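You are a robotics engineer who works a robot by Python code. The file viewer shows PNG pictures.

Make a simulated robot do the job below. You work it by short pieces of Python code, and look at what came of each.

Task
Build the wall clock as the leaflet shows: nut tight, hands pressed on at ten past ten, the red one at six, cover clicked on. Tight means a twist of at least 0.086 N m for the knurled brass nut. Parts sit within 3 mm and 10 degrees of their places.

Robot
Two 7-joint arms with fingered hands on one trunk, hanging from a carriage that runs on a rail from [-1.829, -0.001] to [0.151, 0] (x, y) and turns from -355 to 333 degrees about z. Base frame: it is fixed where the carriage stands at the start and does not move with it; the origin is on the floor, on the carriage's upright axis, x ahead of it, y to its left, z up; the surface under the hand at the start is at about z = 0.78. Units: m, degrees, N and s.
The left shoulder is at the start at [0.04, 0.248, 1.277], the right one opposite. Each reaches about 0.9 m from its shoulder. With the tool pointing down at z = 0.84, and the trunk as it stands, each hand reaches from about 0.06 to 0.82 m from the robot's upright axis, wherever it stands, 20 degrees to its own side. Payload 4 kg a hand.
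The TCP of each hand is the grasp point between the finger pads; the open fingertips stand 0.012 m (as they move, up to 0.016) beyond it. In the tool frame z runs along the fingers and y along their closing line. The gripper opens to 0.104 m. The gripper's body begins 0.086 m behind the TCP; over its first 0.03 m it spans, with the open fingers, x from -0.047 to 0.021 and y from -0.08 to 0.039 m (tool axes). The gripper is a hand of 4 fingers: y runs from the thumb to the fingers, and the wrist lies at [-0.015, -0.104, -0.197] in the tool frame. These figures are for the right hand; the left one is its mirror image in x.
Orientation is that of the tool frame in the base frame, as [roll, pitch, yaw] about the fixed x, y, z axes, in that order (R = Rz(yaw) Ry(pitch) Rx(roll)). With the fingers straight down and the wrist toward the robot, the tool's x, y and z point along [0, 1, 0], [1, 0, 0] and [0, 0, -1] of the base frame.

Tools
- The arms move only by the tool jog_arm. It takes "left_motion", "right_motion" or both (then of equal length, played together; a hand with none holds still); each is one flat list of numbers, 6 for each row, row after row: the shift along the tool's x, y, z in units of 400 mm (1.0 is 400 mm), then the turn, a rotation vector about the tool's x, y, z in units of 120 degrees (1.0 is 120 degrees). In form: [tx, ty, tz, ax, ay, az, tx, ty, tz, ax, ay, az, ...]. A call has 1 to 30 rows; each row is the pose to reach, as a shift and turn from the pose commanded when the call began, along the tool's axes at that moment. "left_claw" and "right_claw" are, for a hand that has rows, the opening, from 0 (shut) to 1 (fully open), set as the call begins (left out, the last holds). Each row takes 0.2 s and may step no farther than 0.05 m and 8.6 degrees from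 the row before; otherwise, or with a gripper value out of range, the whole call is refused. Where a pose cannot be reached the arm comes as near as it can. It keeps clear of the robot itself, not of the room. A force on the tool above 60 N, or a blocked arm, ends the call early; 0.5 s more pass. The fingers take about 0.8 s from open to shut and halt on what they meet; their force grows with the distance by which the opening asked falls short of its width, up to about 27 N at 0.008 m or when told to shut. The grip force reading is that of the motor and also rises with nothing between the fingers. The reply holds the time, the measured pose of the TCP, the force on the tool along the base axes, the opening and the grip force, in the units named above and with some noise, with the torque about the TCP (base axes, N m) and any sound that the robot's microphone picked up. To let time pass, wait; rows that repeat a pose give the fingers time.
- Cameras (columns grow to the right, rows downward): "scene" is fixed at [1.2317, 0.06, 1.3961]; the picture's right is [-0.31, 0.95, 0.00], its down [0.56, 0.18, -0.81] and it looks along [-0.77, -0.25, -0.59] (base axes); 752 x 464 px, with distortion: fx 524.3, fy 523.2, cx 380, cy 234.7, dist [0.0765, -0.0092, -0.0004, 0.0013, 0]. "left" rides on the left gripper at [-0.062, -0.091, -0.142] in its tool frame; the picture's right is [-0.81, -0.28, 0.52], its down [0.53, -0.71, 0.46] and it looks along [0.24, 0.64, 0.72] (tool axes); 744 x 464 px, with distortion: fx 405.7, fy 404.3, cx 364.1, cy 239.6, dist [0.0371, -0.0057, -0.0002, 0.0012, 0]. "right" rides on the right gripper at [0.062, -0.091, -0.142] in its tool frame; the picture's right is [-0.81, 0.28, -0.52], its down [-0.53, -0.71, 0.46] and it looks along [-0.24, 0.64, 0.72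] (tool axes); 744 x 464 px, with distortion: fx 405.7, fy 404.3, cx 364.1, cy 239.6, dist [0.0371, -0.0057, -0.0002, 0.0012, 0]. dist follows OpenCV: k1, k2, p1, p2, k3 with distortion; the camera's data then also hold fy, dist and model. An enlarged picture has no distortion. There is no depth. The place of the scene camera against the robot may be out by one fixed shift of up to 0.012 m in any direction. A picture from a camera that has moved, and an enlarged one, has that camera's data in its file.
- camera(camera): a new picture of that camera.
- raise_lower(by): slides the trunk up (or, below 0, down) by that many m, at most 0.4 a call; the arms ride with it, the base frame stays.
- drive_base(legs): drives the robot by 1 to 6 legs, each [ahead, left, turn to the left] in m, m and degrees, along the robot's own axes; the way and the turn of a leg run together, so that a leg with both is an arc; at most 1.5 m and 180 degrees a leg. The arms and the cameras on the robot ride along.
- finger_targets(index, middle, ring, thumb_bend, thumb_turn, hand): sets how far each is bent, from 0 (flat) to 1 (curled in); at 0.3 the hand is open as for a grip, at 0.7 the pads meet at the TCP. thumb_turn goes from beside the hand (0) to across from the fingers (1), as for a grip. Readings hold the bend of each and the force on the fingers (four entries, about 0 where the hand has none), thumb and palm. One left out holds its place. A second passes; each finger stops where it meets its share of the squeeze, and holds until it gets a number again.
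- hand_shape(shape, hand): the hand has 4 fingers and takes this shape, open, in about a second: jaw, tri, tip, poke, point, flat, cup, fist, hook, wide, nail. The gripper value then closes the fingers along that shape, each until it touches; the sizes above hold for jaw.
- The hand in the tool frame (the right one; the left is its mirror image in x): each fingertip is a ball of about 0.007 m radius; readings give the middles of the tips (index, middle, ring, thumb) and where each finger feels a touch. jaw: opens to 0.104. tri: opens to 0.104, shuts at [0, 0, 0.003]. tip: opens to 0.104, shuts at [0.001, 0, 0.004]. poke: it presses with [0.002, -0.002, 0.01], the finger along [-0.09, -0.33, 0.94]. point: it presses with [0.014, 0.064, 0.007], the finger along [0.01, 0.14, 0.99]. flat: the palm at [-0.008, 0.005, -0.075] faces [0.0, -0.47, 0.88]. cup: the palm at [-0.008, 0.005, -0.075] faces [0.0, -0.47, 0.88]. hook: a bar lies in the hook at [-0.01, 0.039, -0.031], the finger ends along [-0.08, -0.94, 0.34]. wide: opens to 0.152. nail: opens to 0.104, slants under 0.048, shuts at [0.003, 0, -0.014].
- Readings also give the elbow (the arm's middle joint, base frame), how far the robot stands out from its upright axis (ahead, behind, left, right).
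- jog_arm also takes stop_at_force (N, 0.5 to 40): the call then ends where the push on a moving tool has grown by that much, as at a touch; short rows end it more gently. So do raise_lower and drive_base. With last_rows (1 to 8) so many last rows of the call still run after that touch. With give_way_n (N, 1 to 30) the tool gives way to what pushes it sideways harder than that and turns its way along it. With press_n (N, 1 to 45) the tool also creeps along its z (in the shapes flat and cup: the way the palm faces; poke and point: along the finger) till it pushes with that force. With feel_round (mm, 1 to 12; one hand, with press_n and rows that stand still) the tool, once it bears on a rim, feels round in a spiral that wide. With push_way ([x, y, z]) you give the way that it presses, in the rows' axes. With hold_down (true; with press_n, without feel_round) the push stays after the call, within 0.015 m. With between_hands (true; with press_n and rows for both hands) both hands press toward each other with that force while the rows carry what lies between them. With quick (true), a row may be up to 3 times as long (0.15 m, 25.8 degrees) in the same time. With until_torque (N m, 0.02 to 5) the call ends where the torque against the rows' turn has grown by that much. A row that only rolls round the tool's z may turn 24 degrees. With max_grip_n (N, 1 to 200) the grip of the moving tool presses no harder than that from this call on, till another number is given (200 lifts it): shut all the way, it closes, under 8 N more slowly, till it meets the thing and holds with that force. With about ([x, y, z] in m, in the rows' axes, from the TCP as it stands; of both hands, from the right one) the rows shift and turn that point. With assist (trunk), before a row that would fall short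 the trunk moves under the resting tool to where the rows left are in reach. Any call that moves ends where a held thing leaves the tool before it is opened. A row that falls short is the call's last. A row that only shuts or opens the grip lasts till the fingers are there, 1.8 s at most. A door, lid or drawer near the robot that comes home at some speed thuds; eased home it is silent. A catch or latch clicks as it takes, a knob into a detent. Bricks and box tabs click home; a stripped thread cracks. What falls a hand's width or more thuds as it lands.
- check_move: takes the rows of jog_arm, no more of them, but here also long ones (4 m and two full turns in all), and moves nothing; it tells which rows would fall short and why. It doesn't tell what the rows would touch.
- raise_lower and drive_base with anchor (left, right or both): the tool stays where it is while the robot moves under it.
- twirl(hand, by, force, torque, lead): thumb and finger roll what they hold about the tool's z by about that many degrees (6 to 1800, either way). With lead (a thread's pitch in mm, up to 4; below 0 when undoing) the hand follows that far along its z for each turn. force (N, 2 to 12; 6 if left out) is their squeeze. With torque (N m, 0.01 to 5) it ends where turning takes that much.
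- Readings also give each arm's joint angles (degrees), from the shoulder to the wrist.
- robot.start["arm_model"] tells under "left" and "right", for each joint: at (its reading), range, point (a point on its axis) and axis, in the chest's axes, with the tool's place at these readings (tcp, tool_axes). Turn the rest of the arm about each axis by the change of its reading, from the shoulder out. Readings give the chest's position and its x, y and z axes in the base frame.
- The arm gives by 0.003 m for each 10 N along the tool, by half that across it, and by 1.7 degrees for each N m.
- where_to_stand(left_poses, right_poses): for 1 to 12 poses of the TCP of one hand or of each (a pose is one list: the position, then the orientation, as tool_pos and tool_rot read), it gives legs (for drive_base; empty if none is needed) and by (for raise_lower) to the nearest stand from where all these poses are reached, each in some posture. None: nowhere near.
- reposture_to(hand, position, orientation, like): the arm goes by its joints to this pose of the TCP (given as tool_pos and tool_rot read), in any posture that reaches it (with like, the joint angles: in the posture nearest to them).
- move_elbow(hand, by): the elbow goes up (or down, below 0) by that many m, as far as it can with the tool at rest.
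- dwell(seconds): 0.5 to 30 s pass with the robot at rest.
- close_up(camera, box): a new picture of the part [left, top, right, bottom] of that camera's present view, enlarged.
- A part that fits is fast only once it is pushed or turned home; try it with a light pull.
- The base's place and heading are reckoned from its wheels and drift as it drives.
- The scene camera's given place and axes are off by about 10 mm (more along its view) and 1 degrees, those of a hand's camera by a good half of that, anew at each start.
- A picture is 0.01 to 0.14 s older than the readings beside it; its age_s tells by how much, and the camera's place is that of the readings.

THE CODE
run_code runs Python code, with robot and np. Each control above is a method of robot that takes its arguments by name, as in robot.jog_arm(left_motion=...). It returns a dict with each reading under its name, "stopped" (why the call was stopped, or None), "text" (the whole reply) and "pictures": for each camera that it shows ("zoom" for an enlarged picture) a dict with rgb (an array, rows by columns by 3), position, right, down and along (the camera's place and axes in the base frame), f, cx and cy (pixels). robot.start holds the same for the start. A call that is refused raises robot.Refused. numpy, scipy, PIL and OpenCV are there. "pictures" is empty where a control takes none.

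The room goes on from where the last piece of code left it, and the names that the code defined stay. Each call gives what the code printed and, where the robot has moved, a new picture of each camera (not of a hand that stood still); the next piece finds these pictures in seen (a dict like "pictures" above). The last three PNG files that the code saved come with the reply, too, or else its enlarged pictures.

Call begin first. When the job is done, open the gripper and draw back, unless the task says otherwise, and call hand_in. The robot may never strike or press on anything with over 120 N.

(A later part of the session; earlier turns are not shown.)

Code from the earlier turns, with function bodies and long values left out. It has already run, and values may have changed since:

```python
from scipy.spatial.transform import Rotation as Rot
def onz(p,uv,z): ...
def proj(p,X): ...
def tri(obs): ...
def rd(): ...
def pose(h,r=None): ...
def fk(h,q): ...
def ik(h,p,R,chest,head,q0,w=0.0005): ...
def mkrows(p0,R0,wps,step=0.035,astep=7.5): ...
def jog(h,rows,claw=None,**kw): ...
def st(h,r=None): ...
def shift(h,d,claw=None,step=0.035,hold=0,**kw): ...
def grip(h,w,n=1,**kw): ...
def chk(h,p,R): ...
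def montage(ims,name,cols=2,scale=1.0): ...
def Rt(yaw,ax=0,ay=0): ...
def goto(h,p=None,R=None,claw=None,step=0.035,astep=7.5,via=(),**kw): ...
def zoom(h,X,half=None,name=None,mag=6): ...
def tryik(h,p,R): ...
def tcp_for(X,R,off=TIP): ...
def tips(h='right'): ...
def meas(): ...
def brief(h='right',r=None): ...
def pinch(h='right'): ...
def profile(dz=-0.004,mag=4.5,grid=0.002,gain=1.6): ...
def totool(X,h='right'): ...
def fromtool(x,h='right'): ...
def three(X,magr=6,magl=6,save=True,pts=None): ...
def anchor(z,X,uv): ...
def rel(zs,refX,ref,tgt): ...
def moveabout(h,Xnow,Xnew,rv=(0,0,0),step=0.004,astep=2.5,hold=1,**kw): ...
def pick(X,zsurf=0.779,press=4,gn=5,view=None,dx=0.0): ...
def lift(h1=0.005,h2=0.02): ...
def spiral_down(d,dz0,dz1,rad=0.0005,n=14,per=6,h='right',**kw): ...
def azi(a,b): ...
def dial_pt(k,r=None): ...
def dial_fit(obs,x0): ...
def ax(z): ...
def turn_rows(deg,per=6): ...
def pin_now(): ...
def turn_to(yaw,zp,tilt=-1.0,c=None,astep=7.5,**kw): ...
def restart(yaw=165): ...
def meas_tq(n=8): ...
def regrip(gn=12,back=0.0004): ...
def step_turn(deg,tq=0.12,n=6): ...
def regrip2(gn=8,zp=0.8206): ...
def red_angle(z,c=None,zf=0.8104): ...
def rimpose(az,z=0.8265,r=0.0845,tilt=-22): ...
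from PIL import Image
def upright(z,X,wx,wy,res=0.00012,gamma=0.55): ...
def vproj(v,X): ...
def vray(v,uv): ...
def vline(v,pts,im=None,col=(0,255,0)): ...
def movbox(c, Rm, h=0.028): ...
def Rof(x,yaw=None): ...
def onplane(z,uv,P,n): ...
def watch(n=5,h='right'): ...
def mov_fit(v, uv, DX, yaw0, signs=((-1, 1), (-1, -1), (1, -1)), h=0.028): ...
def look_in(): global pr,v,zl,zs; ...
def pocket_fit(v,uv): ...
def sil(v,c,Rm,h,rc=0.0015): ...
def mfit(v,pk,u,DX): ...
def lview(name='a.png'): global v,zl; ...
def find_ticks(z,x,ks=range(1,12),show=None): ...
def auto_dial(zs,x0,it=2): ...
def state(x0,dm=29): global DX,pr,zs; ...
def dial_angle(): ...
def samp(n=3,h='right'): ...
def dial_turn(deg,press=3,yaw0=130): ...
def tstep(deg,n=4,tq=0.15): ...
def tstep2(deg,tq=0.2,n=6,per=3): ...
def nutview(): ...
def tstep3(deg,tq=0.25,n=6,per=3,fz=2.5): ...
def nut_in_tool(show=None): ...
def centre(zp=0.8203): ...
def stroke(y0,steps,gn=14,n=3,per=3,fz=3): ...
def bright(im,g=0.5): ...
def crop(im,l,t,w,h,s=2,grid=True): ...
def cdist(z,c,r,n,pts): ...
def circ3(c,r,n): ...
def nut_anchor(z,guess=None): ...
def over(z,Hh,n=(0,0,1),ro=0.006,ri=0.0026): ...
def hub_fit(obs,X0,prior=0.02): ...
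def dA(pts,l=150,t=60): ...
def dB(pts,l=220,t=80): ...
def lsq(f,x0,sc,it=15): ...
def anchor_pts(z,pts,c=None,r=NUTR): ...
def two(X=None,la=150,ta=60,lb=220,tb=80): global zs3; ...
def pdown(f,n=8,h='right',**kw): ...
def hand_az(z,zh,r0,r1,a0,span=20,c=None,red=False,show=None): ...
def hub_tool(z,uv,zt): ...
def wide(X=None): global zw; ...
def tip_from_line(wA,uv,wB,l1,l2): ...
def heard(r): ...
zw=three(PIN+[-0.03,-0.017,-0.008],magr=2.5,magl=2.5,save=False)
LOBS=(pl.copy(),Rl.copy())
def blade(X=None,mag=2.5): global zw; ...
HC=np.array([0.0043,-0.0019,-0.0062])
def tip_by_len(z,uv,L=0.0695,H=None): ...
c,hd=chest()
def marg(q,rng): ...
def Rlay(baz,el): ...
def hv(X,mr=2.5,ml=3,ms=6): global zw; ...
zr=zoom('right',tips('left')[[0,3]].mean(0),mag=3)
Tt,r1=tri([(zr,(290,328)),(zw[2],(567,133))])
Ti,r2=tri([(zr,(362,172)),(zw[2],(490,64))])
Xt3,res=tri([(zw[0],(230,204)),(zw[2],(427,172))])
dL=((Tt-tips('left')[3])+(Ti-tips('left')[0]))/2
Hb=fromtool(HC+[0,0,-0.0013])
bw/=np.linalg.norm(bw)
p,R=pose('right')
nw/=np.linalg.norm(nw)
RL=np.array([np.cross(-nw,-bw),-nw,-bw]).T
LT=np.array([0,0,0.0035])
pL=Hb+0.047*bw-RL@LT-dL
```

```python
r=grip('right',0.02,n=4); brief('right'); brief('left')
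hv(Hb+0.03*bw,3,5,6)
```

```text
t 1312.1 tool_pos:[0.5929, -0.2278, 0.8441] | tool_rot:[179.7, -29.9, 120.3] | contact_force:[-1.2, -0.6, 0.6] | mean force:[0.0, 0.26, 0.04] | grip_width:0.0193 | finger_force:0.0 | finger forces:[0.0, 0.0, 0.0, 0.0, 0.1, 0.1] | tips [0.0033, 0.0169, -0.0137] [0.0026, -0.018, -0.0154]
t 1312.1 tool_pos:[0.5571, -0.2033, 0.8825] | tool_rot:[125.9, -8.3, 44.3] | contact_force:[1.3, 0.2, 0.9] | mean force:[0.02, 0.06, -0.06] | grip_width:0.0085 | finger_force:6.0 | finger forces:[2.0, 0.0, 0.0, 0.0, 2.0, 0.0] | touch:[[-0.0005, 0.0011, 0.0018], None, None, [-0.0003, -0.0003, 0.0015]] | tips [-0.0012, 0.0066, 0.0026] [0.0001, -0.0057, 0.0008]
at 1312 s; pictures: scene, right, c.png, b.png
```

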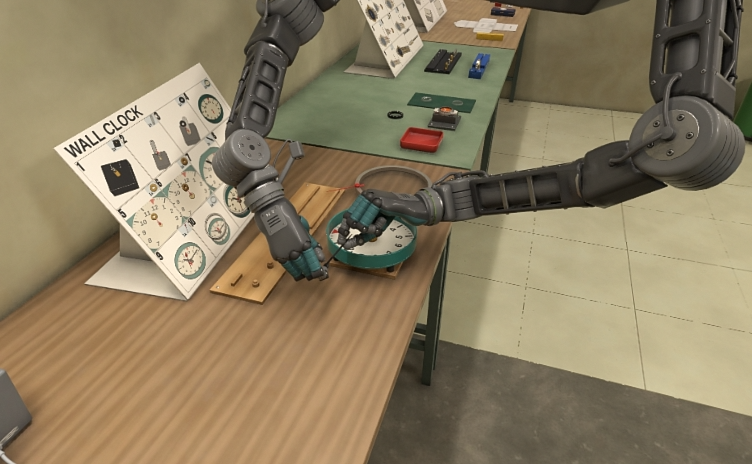

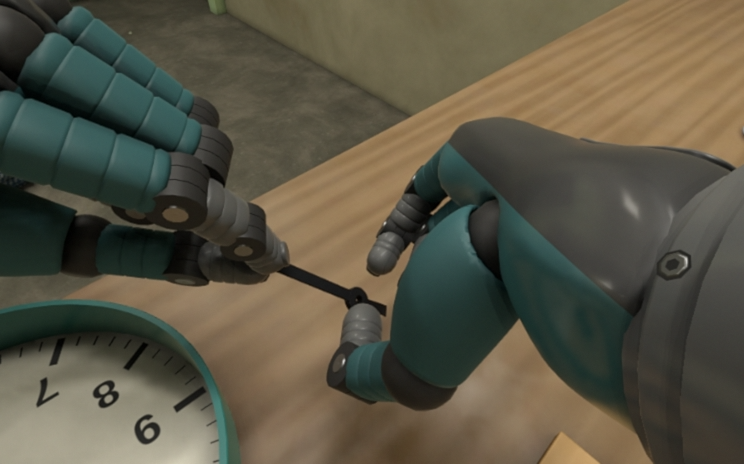

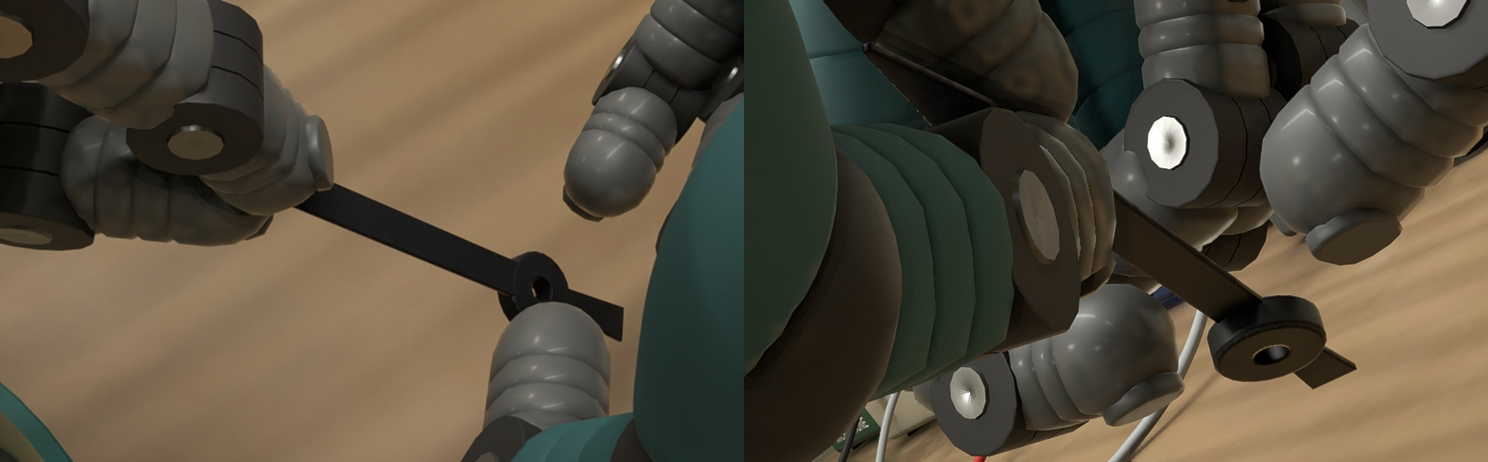

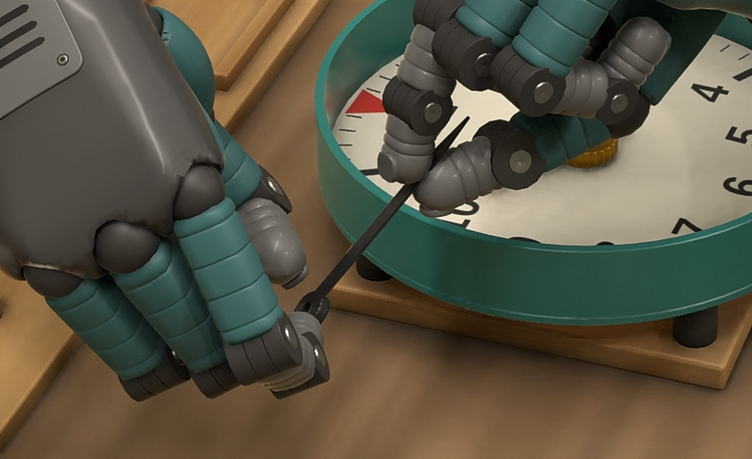

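```python
Xh,res=tri([(zw[0],(541,290)),(zw[2],(314,305))]); print(Xh,res,totool(Xh,'left'))
p,R=pose('right')
shift('right',-0.03*R[:,2],step=0.008)
goto('right',(0.50,-0.30,0.92),Rt(120,0,10),step=0.025)
goto('right',(0.36,-0.29,0.93),Rt(100,0,0),step=0.03); st('right'); brief('left')
qa=np.array(rd()['left_joint angles'])
RLl,bl=Rlay(35,45); pLl=np.array([0.595,-0.215,0.784])+0.047*bl-RLl@LT
qb,e2,ea2,ptl=ik('left',pLl+[0,0,0.06],RLl,c,hd,np.array([56,25,-89,70,73,-66,107.])); print(qa,qb)
Rc=Rot.from_euler('z',hd,degrees=True).as_matrix()
for s in np.linspace(0,1,9):
    a,B,_=fk('left',qa+(qb-qa)*s); Bw=Rc@B
    print(round(s,2),np.round(Rc@a+c,3),'z',np.round(Bw[:,2],2),'y',np.round(Bw[:,1],2))
```

```text
[ 0.5899 -0.2271  0.8509] [0.0013102277437801514, 0.0013102277437802641] [ 0.0022 -0.0027  0.0513]
right t 1316.7 pos [0.3574, -0.2925, 0.9313] rot [179.9, 0.0, 100.1] F [-1.0, -0.3, -0.5] w 0.0193 gf 0.1 ff [0.0, 0.0, 0.0, 0.0, 0.1, 0.1] q [44.0, 69.1, -89.5, 136.5, 18.7, -45.8, 48.6]
t 1316.7 tool_pos:[0.5572, -0.2034, 0.8826] | tool_rot:[125.9, -8.3, 44.3] | contact_force:[0.2, 0.6, 0.0] | grip_width:0.0085 | finger_force:6.7 | finger forces:[2.0, 0.0, 0.1, 0.0, 2.2, 0.0] | touch:[[-0.0008, 0.0005, 0.002], None, None, [-0.0004, 0.0003, 0.0017]] | tips [-0.0012, 0.0066, 0.0026] [0.0001, -0.0057, 0.0008]
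[  36.8   31.1 -103.9   95.   -67.7  -72.7  112.5] [ 60.1463  29.5278 -86.8104  79.5879  73.5913 -70.6997 115.0617]
0.0 [ 0.558 -0.204  0.882] z [ 0.62 -0.52 -0.58] y [ 0.33 -0.5   0.8 ]
0.12 [ 0.612 -0.189  0.854] z [ 0.59 -0.36 -0.73] y [ 0.55 -0.47  0.68]
0.25 [ 0.65  -0.171  0.831] z [ 0.49 -0.23 -0.84] y [ 0.75 -0.38  0.54]
0.38 [ 0.673 -0.154  0.814] z [ 0.34 -0.13 -0.93] y [ 0.9  -0.24  0.36]
0.5 [ 0.681 -0.142  0.804] z [ 0.15 -0.08 -0.99] y [ 0.99 -0.07  0.15]
0.62 [ 0.676 -0.139  0.804] z [-0.06 -0.1  -0.99] y [ 0.99  0.1  -0.07]
0.75 [ 0.663 -0.147  0.815] z [-0.26 -0.16 -0.95] y [ 0.92  0.25 -0.29]
0.88 [ 0.644 -0.166  0.84 ] z [-0.44 -0.27 -0.86] y [ 0.78  0.36 -0.51]
1.0 [ 0.624 -0.195  0.88 ] z [-0.58 -0.41 -0.71] y [ 0.58  0.41 -0.71]
at 1317 s; pictures: scene, right
```

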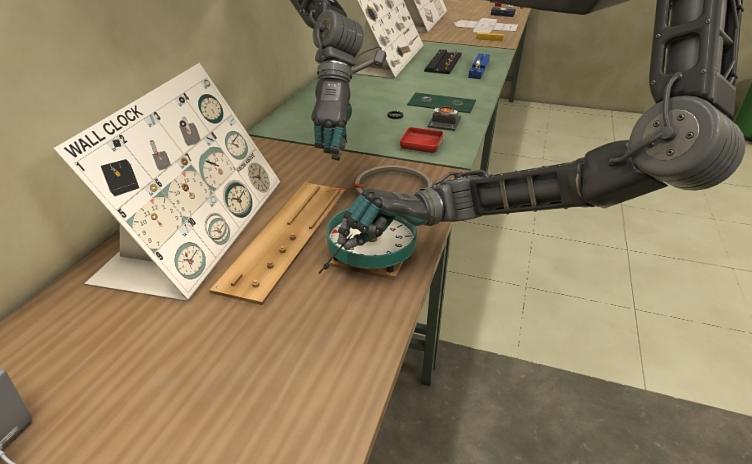

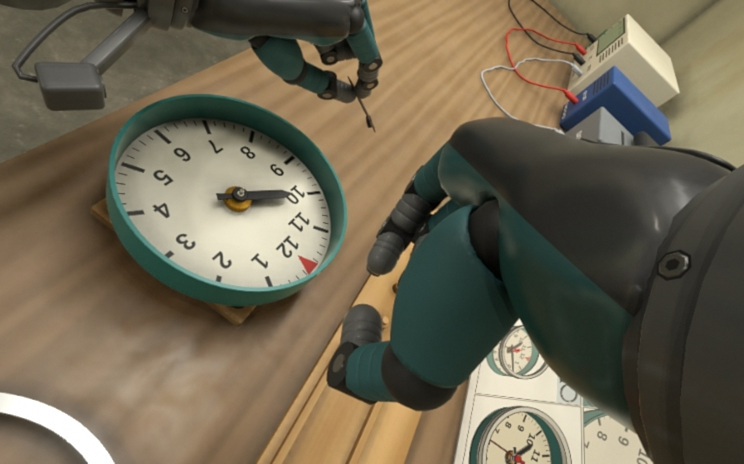

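```python
P0=np.array([0.615,-0.195,0.887])
pl0,Rl0=pose('left')
w=[]
for s in np.linspace(0,1,9)[1:]:
    a,B,_=fk('left',qa+(qb-qa)*s); w.append((pl0+(P0-pl0)*min(1,s*3),Rc@B))
rows=mkrows(pl0,Rl0,w,0.02,7.5); print(len(rows))
print(robot.check_move(left_motion=[float(x) for x in np.ravel(rows)])['text'])
r=jog('left',rows); brief('left'); st('left')
```

```text
24
every row is in reach
left fingertips at the last pose, as now bent (base frame): [[0.619, -0.195, 0.883], [0.643, -0.166, 0.931], [0.637, -0.15, 0.938], [0.612, -0.198, 0.892]]
t 1321.9 tool_pos:[0.6151, -0.1948, 0.8872] | tool_rot:[-135.2, -0.1, 125.2] | contact_force:[-1.1, 0.0, 0.8] | grip_width:0.0085 | finger_force:6.3 | finger forces:[2.0, 0.0, 0.0, 0.0, 2.0, 0.1] | touch:[[-0.0009, 0.0014, 0.0019], None, None, [-0.0017, 0.0002, 0.0029]] | tips [-0.0012, 0.0066, 0.0026] [0.0001, -0.0057, 0.0008]
left t 1321.9 pos [0.6151, -0.1948, 0.8872] rot [-135.2, -0.1, 125.2] F [-1.1, 0.0, 0.8] w 0.0085 gf 6.3 ff [2.0, 0.0, 0.0, 0.0, 2.0, 0.1] q [30.1, 15.4, -39.3, 81.8, 37.8, -95.7, 100.4]
at 1322 s; pictures: scene, left
```

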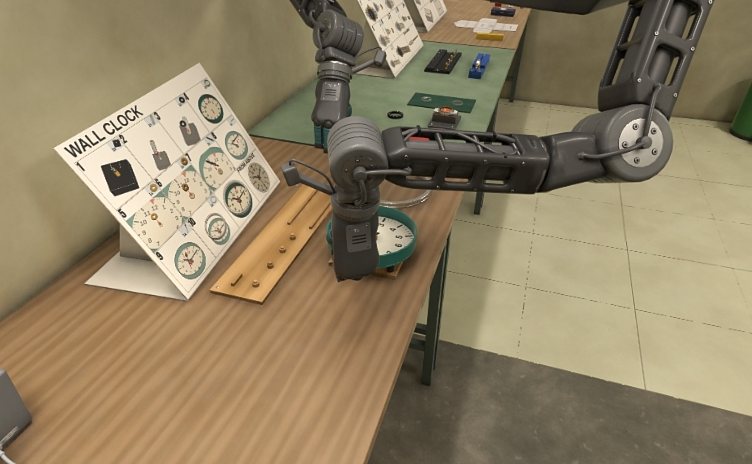

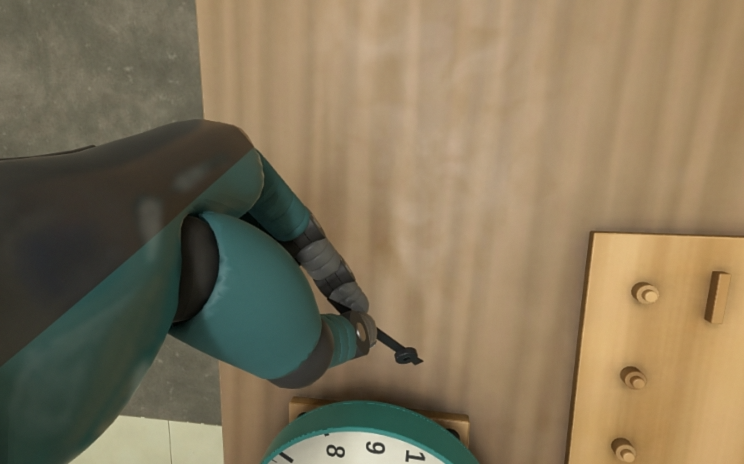

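```python
for yw in (10,35,60):
    tryik('right',tcp_for((0.61,-0.225,0.79),Rt(yw,-1.5,0)),Rt(yw,-1.5,0))
RLl,bl=Rlay(35,40)
TL=np.array([0.0022,-0.0027,0.0513+0.0165])
pLl=np.array([0.60,-0.232,0.779])-RLl@TL
print(pLl); tryik('left',pLl,RLl)
r=goto('left',pLl+[0,0,0.02],RLl,step=0.012,astep=3); brief('left')
def lv():
    global zw
    X=fromtool((0,0,0.03),'left')
    zw=[zoom('right',X,mag=4),zoom('left',X,mag=3),zoom('scene',X,mag=5)]
    montage([zw[0]['rgb'],zw[1]['rgb']],'c.png'); Image.fromarray(zw[2]['rgb']).save('b.png')
lv()
```

```text
right [ 42. -10. -82.  44.   8. -85. 119.] 0.0 0.0 elbow [ 0.2882 -0.2649  1.1196] wrist [ 0.5734 -0.1206  0.97  ]
right [ 40.   1. -83.  61.   3. -76. 102.] 0.0 0.0 elbow [ 0.2554 -0.319   1.1028] wrist [ 0.5327 -0.1458  0.97  ]
right [ 40.  10. -85.  70.   3. -61.  84.] 0.0 0.0 elbow [ 0.2313 -0.3622  1.1031] wrist [ 0.5065 -0.1859  0.97  ]
[ 0.6452 -0.203   0.8205]
left [ 34.  12. -40.  60.  42. -83.  90.] 0.0 0.0 elbow [0.5007 0.1365 1.0958] wrist [ 0.7054 -0.1426  1.0272]
t 1323.3 tool_pos:[0.6457, -0.2042, 0.8419] | tool_rot:[-130.2, 0.4, 124.8] | contact_force:[0.4, -0.6, 0.2] | grip_width:0.0085 | finger_force:6.2 | finger forces:[2.0, 0.0, 0.0, 0.1, 2.0, 0.1] | touch:[[-0.0002, 0.0011, 0.0019], None, None, [-0.0005, -0.0002, 0.0013]] | tips [-0.0012, 0.0066, 0.0026] [0.0001, -0.0057, 0.0008]
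at 1323 s; pictures: scene, left, c.png, b.png
```

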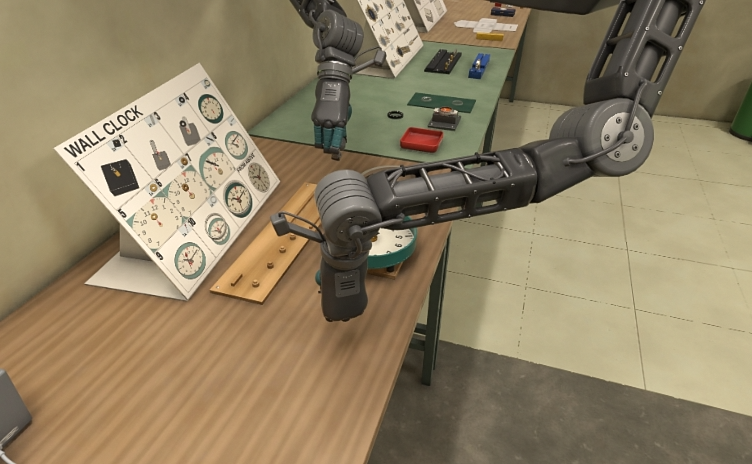

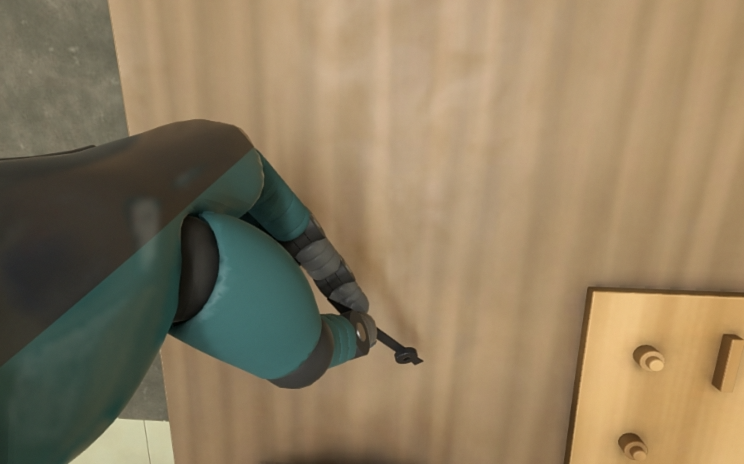

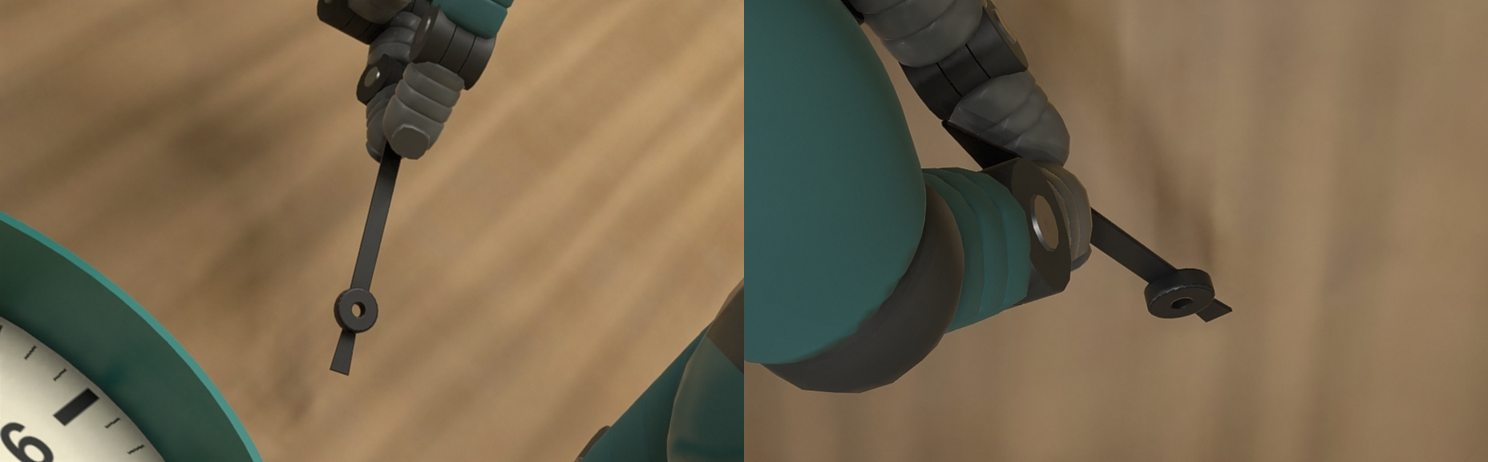

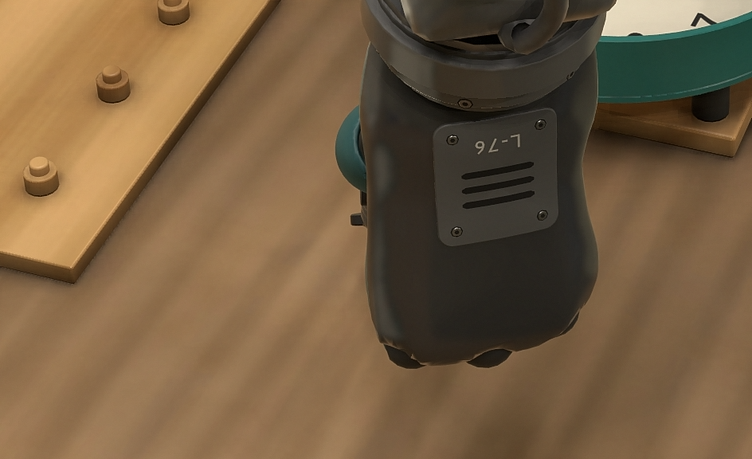

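```python
Xe,res=tri([(zw[0],(340,372)),(zw[1],(1220-744,316))]); print(Xe,res)
r=shift('left',(0,0,-0.019),step=0.002,hold=1,stop_at_force=1.5); brief('left')
lv()
```

```text
[ 0.5999 -0.2357  0.8009] [0.0003244897911860026, 0.0003244897911860348]
t 1325.6 tool_pos:[0.6467, -0.2031, 0.8208] | tool_rot:[-130.1, 0.3, 125.0] | contact_force:[0.1, 0.0, -0.1] | grip_width:0.0078 | finger_force:5.8 | finger forces:[2.3, 0.1, 0.1, 0.0, 2.4, 0.0] | touch:[[-0.0012, 0.0014, 0.002], None, None, [-0.0007, 0.0007, 0.0025]] | tips [-0.0012, 0.0066, 0.0026] [-0.0013, -0.0059, 0.0009]
at 1326 s; pictures: scene, left, c.png, b.png
```

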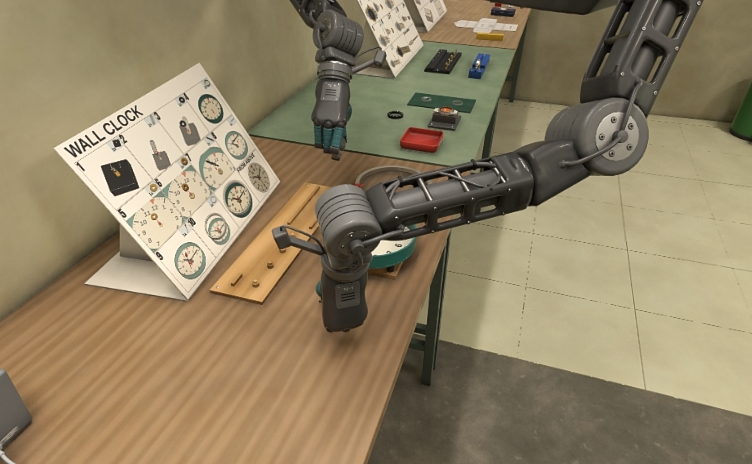

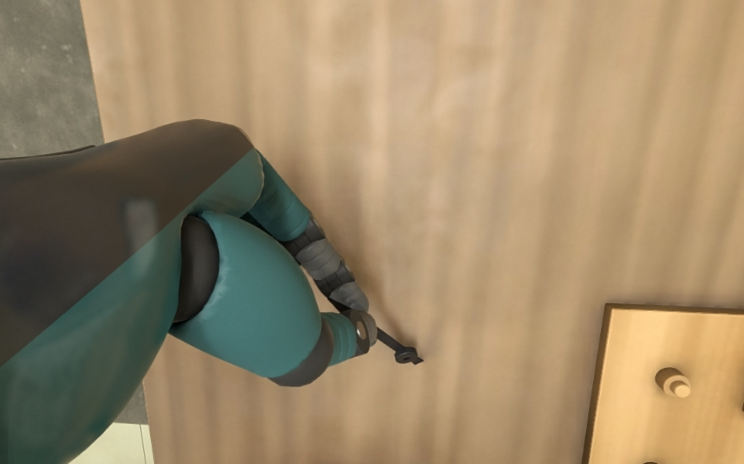

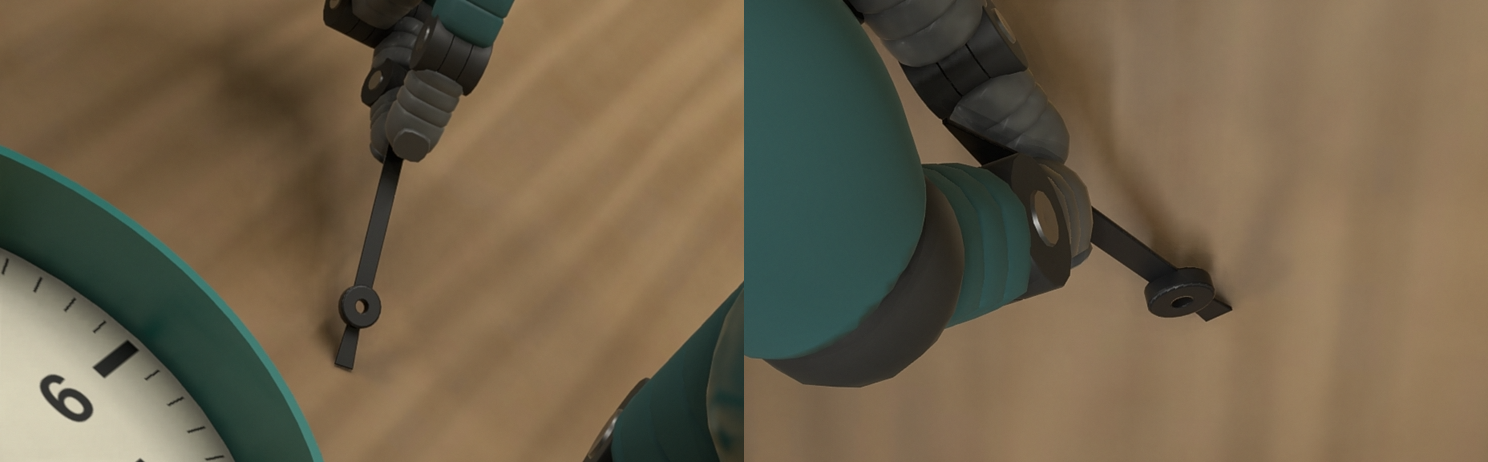

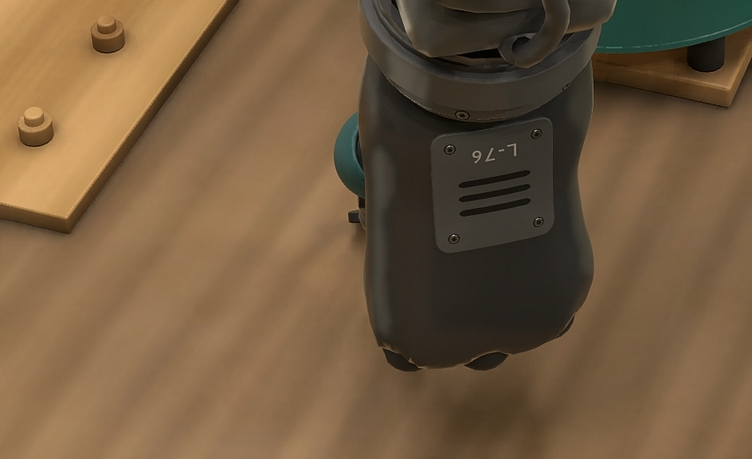

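```python
Xe,res=tri([(zw[0],(343,368)),(zw[1],(1220-744,316))]); print(Xe,res)
pl_,Rl_=pose('left')
RLl2,_=Rlay(35,29)
rv=np.degrees(Rot.from_matrix(RLl2@Rl_.T).as_rotvec()); print(rv)
r=moveabout('left',Xe,Xe+[0,0,-0.001],rv,step=0.002,astep=1.2,stop_at_force=1.5); brief('left')
lv()
```

```text
[ 0.601  -0.2352  0.7799] [0.0007354422422280521, 0.0007354422422280957]
[-6.1217  9.2641 -0.0291]
t 1328.2 tool_pos:[0.6533, -0.2002, 0.8097] | tool_rot:[-118.9, -0.1, 124.7] | contact_force:[0.2, -0.8, -0.6] | grip_width:0.0078 | finger_force:5.8 | finger forces:[2.5, 0.0, 0.1, 0.1, 2.4, 0.1] | touch:[[-0.0015, 0.0005, 0.0017], None, None, [-0.0012, 0.0013, 0.0018]] | tips [-0.0012, 0.0066, 0.0026] [0.0001, -0.0059, 0.0006]
at 1328 s; pictures: scene, left, c.png, b.png
```

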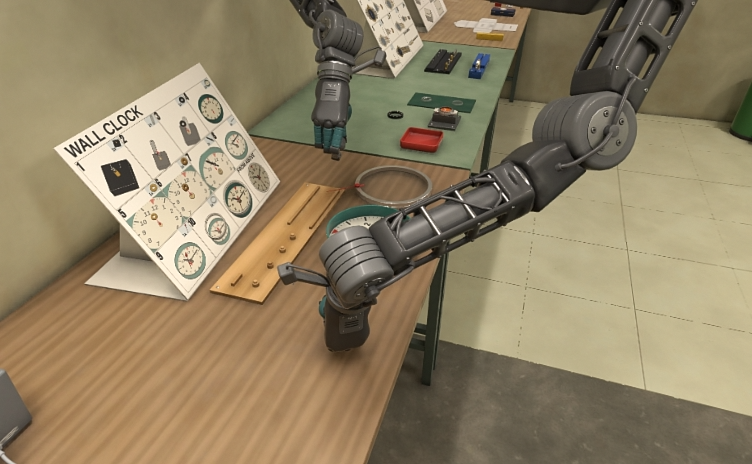

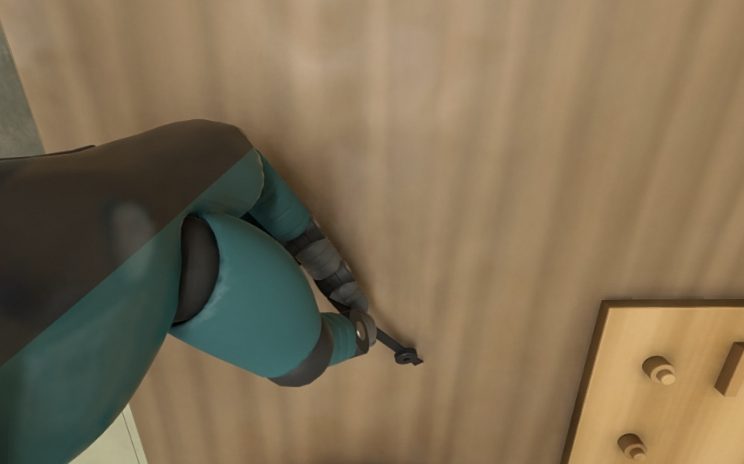

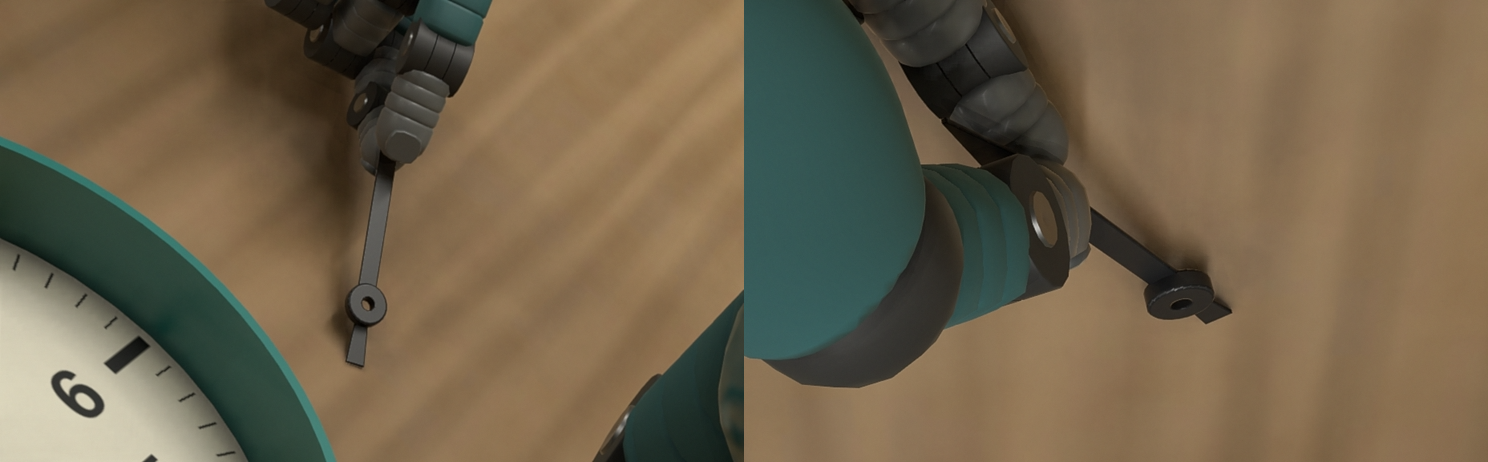

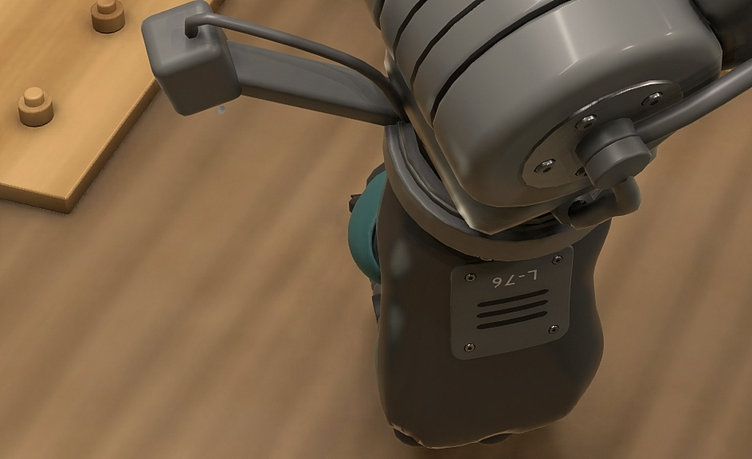

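```python
st('left')
pl_,Rl_=pose('left'); hz=np.array([np.cos(np.radians(35)),np.sin(np.radians(35)),0])
chk('left',pl_+0.035*hz+[0,0,0.004],Rl_)
r=shift('left',(0,0,0.003),claw=0.0125/0.104,step=0.0008,hold=2); brief('left')
r=shift('left',0.035*hz,step=0.003,hold=1); brief('left'); print(heard(r))
X=np.array([0.625,-0.218,0.78]); zw=[zoom('right',X,mag=4),zoom('left',X,mag=3)]; montage([zw[0]['rgb'],zw[1]['rgb']],'c.png')
```

```text
left t 1328.2 pos [0.6533, -0.2002, 0.8097] rot [-118.9, -0.1, 124.7] F [0.2, -0.8, -0.6] w 0.0078 gf 5.8 ff [2.5, 0.0, 0.1, 0.1, 2.4, 0.1] q [36.2, 8.4, -32.2, 47.1, 49.3, -81.6, 77.1]
every row is in reach
left fingertips at the last pose, as now bent (base frame): [[0.682, -0.181, 0.808], [0.717, -0.145, 0.844], [0.712, -0.127, 0.85], [0.677, -0.182, 0.819]]
t 1329.9 tool_pos:[0.6515, -0.2005, 0.8139] | tool_rot:[-119.1, 0.0, 124.9] | contact_force:[1.0, 0.2, 0.9] | mean force:[0.32, 0.03, -0.03] | grip_width:0.0152 | finger_force:0.1 | finger forces:[0.1, 0.0, 0.0, 0.0, 0.0, 0.1] | tips [-0.0001, 0.013, 0.0041] [-0.0003, -0.0138, 0.0031]
t 1332.7 tool_pos:[0.6801, -0.1796, 0.8125] | tool_rot:[-118.9, -0.1, 124.8] | contact_force:[-1.1, 0.2, 0.8] | grip_width:0.0153 | finger_force:0.0 | finger forces:[0.0, 0.0, 0.0, 0.0, 0.0, 0.0] | tips [-0.0001, 0.013, 0.0041] [-0.0003, -0.0138, 0.0031]
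[]
at 1333 s; pictures: scene, left, c.png
```

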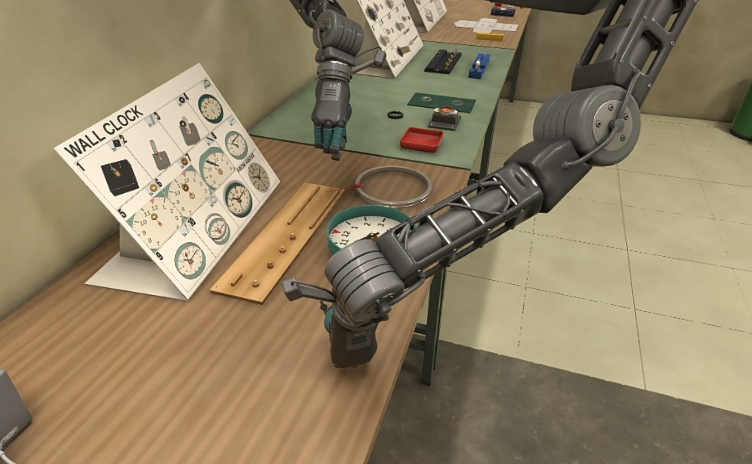

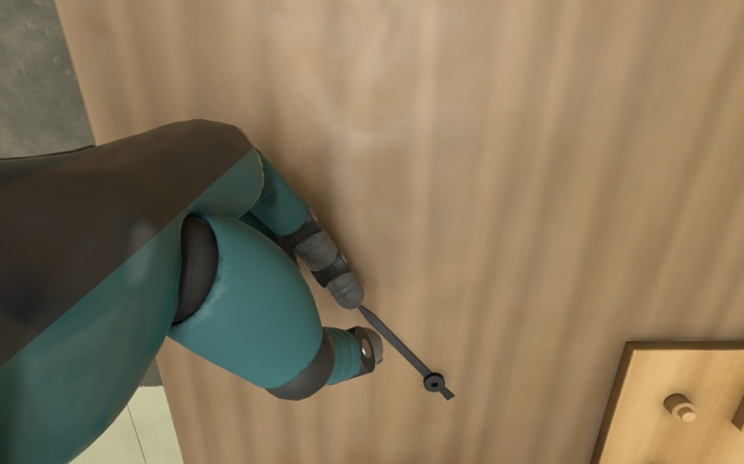

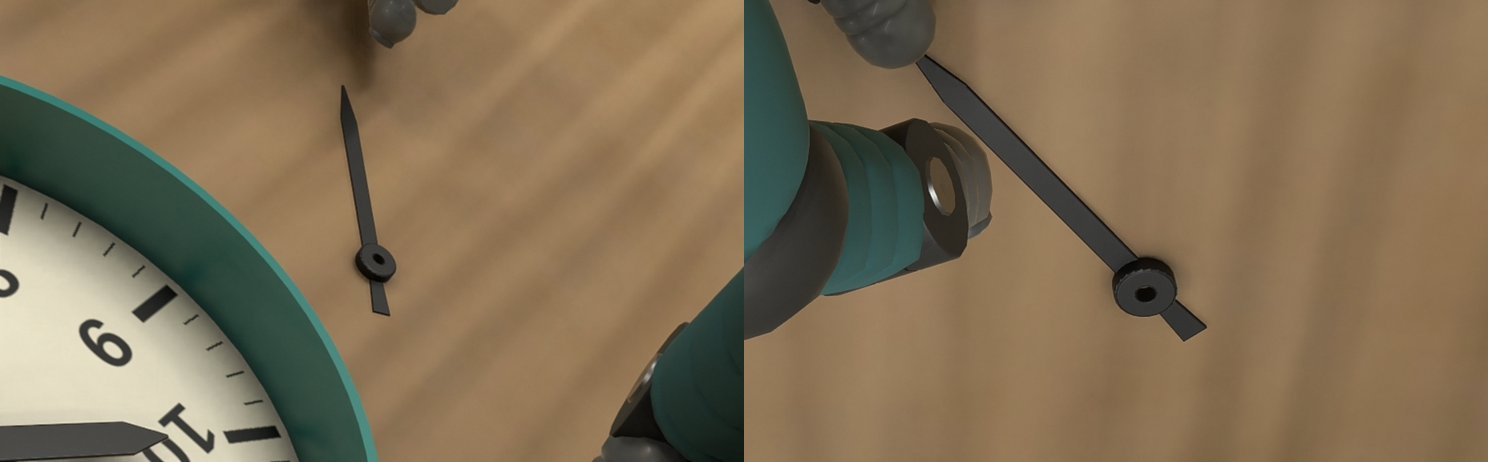

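```python
Hm=onz(zw[0],(378,259),0.7824); Tm=onz(zw[0],(343,86),0.7795); print(Hm,Tm,np.linalg.norm((Tm-Hm)[:2]),np.degrees(np.arctan2(*(Tm-Hm)[1::-1])))
print(onz(zw[1],(1145-744,293),0.7824))
shift('left',(-0.02,0.0,0.08),step=0.02)
pl0,Rl0=pose('left'); pE=LOBS[0]+[0,0.11,0.015]
w=[]
for s in np.linspace(0,1,9)[1:]:
    a,B,_=fk('left',qb+(qa-qb)*s); w.append((pl0+(pE-pl0)*s+[0,0,0.03*np.sin(np.pi*s)],Rc@B))
w[-1]=(pE,LOBS[1])
rows=mkrows(pl0,Rl0,w,0.04,8); print(len(rows))
t=robot.check_move(left_motion=[float(x) for x in np.ravel(rows)])['text']; print(t)
if t.startswith('every'):
    r=jog('left',rows,claw=0.03/0.104); st('left')
    yw=np.degrees(np.arctan2(*(Tm-Hm)[1::-1])); Rp=Rt(yw,-1.5,0)
    goto('right',tcp_for(np.r_[Hm[:2],0.90],Rp),Rp,claw=0.018/0.104,step=0.03)
    goto('right',tcp_for(np.r_[Hm[:2],0.815],Rp),Rp,step=0.02); st('right')
    z1=zoom('right',Hm+0.3*(Tm-Hm),mag=2.5,name='a.png'); z2=zoom('scene',Hm,name='b.png')
```

```text
[ 0.6144 -0.2249  0.7824] [ 0.6681 -0.1808  0.7795] 0.06947410725080104 39.36137301828491
[ 0.6127 -0.2235  0.7824]
22
every row is in reach
left fingertips at the last pose, as now bent (base frame): [[0.476, 0.022, 0.927], [0.445, 0.057, 0.953], [0.451, 0.074, 0.962], [0.468, 0.041, 0.91]]
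left t 1338.9 pos [0.4699, 0.0328, 0.9204] rot [134.9, -18.6, 42.1] F [0.5, -0.7, 0.1] w 0.0323 gf 0.0 ff [0.1, 0.0, 0.0, 0.0, 0.0, 0.0] q [15.1, 66.5, -102.9, 126.3, -86.2, -75.4, 101.4]
right t 1342.6 pos [0.6121, -0.2241, 0.8029] rot [178.5, -0.3, 39.5] F [0.2, 0.9, -0.1] w 0.02 gf 0.0 ff [0.0, 0.0, 0.1, 0.0, 0.0, 0.0] q [39.7, 4.2, -80.4, 68.7, 1.5, -77.4, 96.2]
at 1343 s; pictures: scene, right, left, a.png, b.png
```

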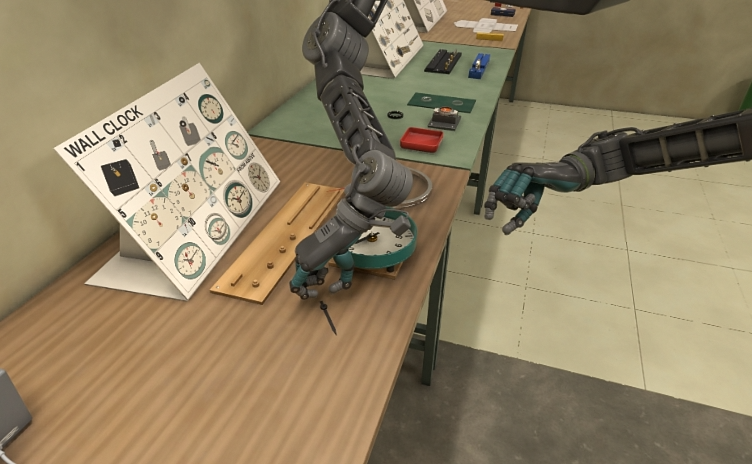

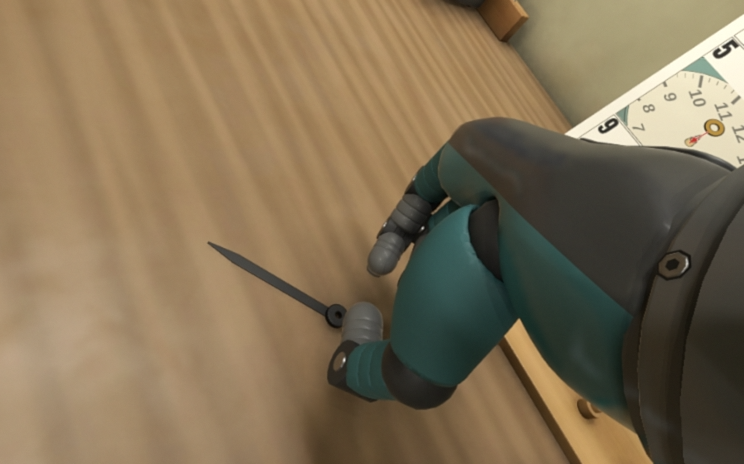

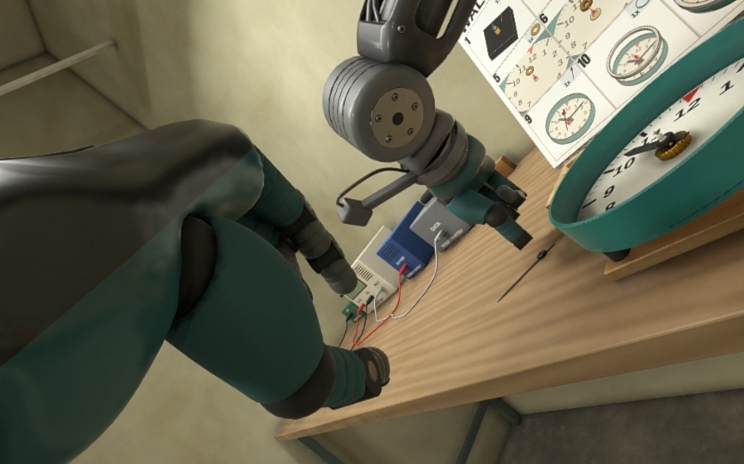

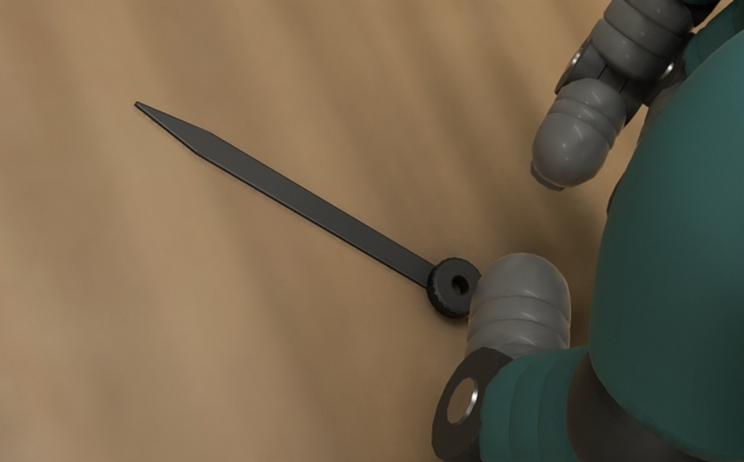

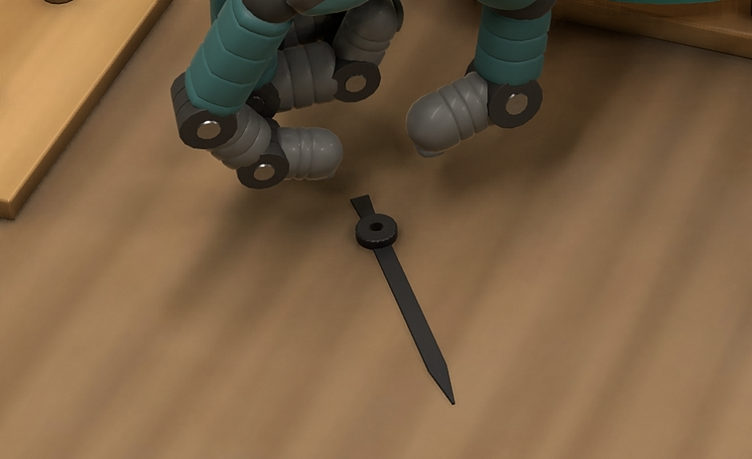

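```python
Hm=onz(z1,(459,285),0.7824); Tm=onz(z1,(137,103),0.7795); print(Hm,Tm,np.linalg.norm((Tm-Hm)[:2]),np.degrees(np.arctan2(*(Tm-Hm)[1::-1])), onz(z2,(376,226),0.7824))
p,R=pose('right'); offp=np.array([0.0035,-0.0012,-0.0065])
tgt=tcp_for(Hm+[0,0,0.003],R,offp)
r=shift('right',tgt-p,claw=0.017/0.104,step=0.004,hold=2); brief()
r=pdown(2,n=7); brief()
z1=zoom('right',Hm,mag=6,name='a.png'); z2=zoom('scene',Hm,name='b.png'); print(totool(Hm),proj(z1,Hm))
```

```text
[ 0.6146 -0.2241  0.7824] [ 0.669  -0.1799  0.7795] 0.07014705510848743 39.052279759962545 [ 0.613  -0.2249  0.7824]
t 1344.5 tool_pos:[0.6132, -0.2283, 0.7788] | tool_rot:[178.5, -0.2, 39.1] | contact_force:[0.3, 0.3, 0.6] | mean force:[-0.05, -0.03, 0.08] | grip_width:0.0167 | finger_force:0.0 | finger forces:[0.1, 0.1, 0.1, 0.0, 0.0, 0.1] | tips [0.0028, 0.0165, -0.0125] [0.0035, -0.0176, -0.0155]
t 1346.2 tool_pos:[0.6122, -0.2281, 0.7738] | tool_rot:[178.5, -0.2, 39.1] | contact_force:[-1.0, -1.0, 1.9] | mean force:[0.0, -0.31, 0.17] | grip_width:0.0168 | finger_force:0.0 | finger forces:[1.1, 0.0, 0.0, 0.0, 0.6, 0.0] | touch:[[0.0073, 0.0124, -0.0061], None, None, [0.003, -0.016, -0.0069]] | tips [0.0028, 0.0165, -0.0125] [0.0035, -0.0176, -0.0155]
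[ 0.0044 -0.0014 -0.0086] [374.9306 233.4751]
at 1346 s; pictures: scene, right, a.png, b.png
```

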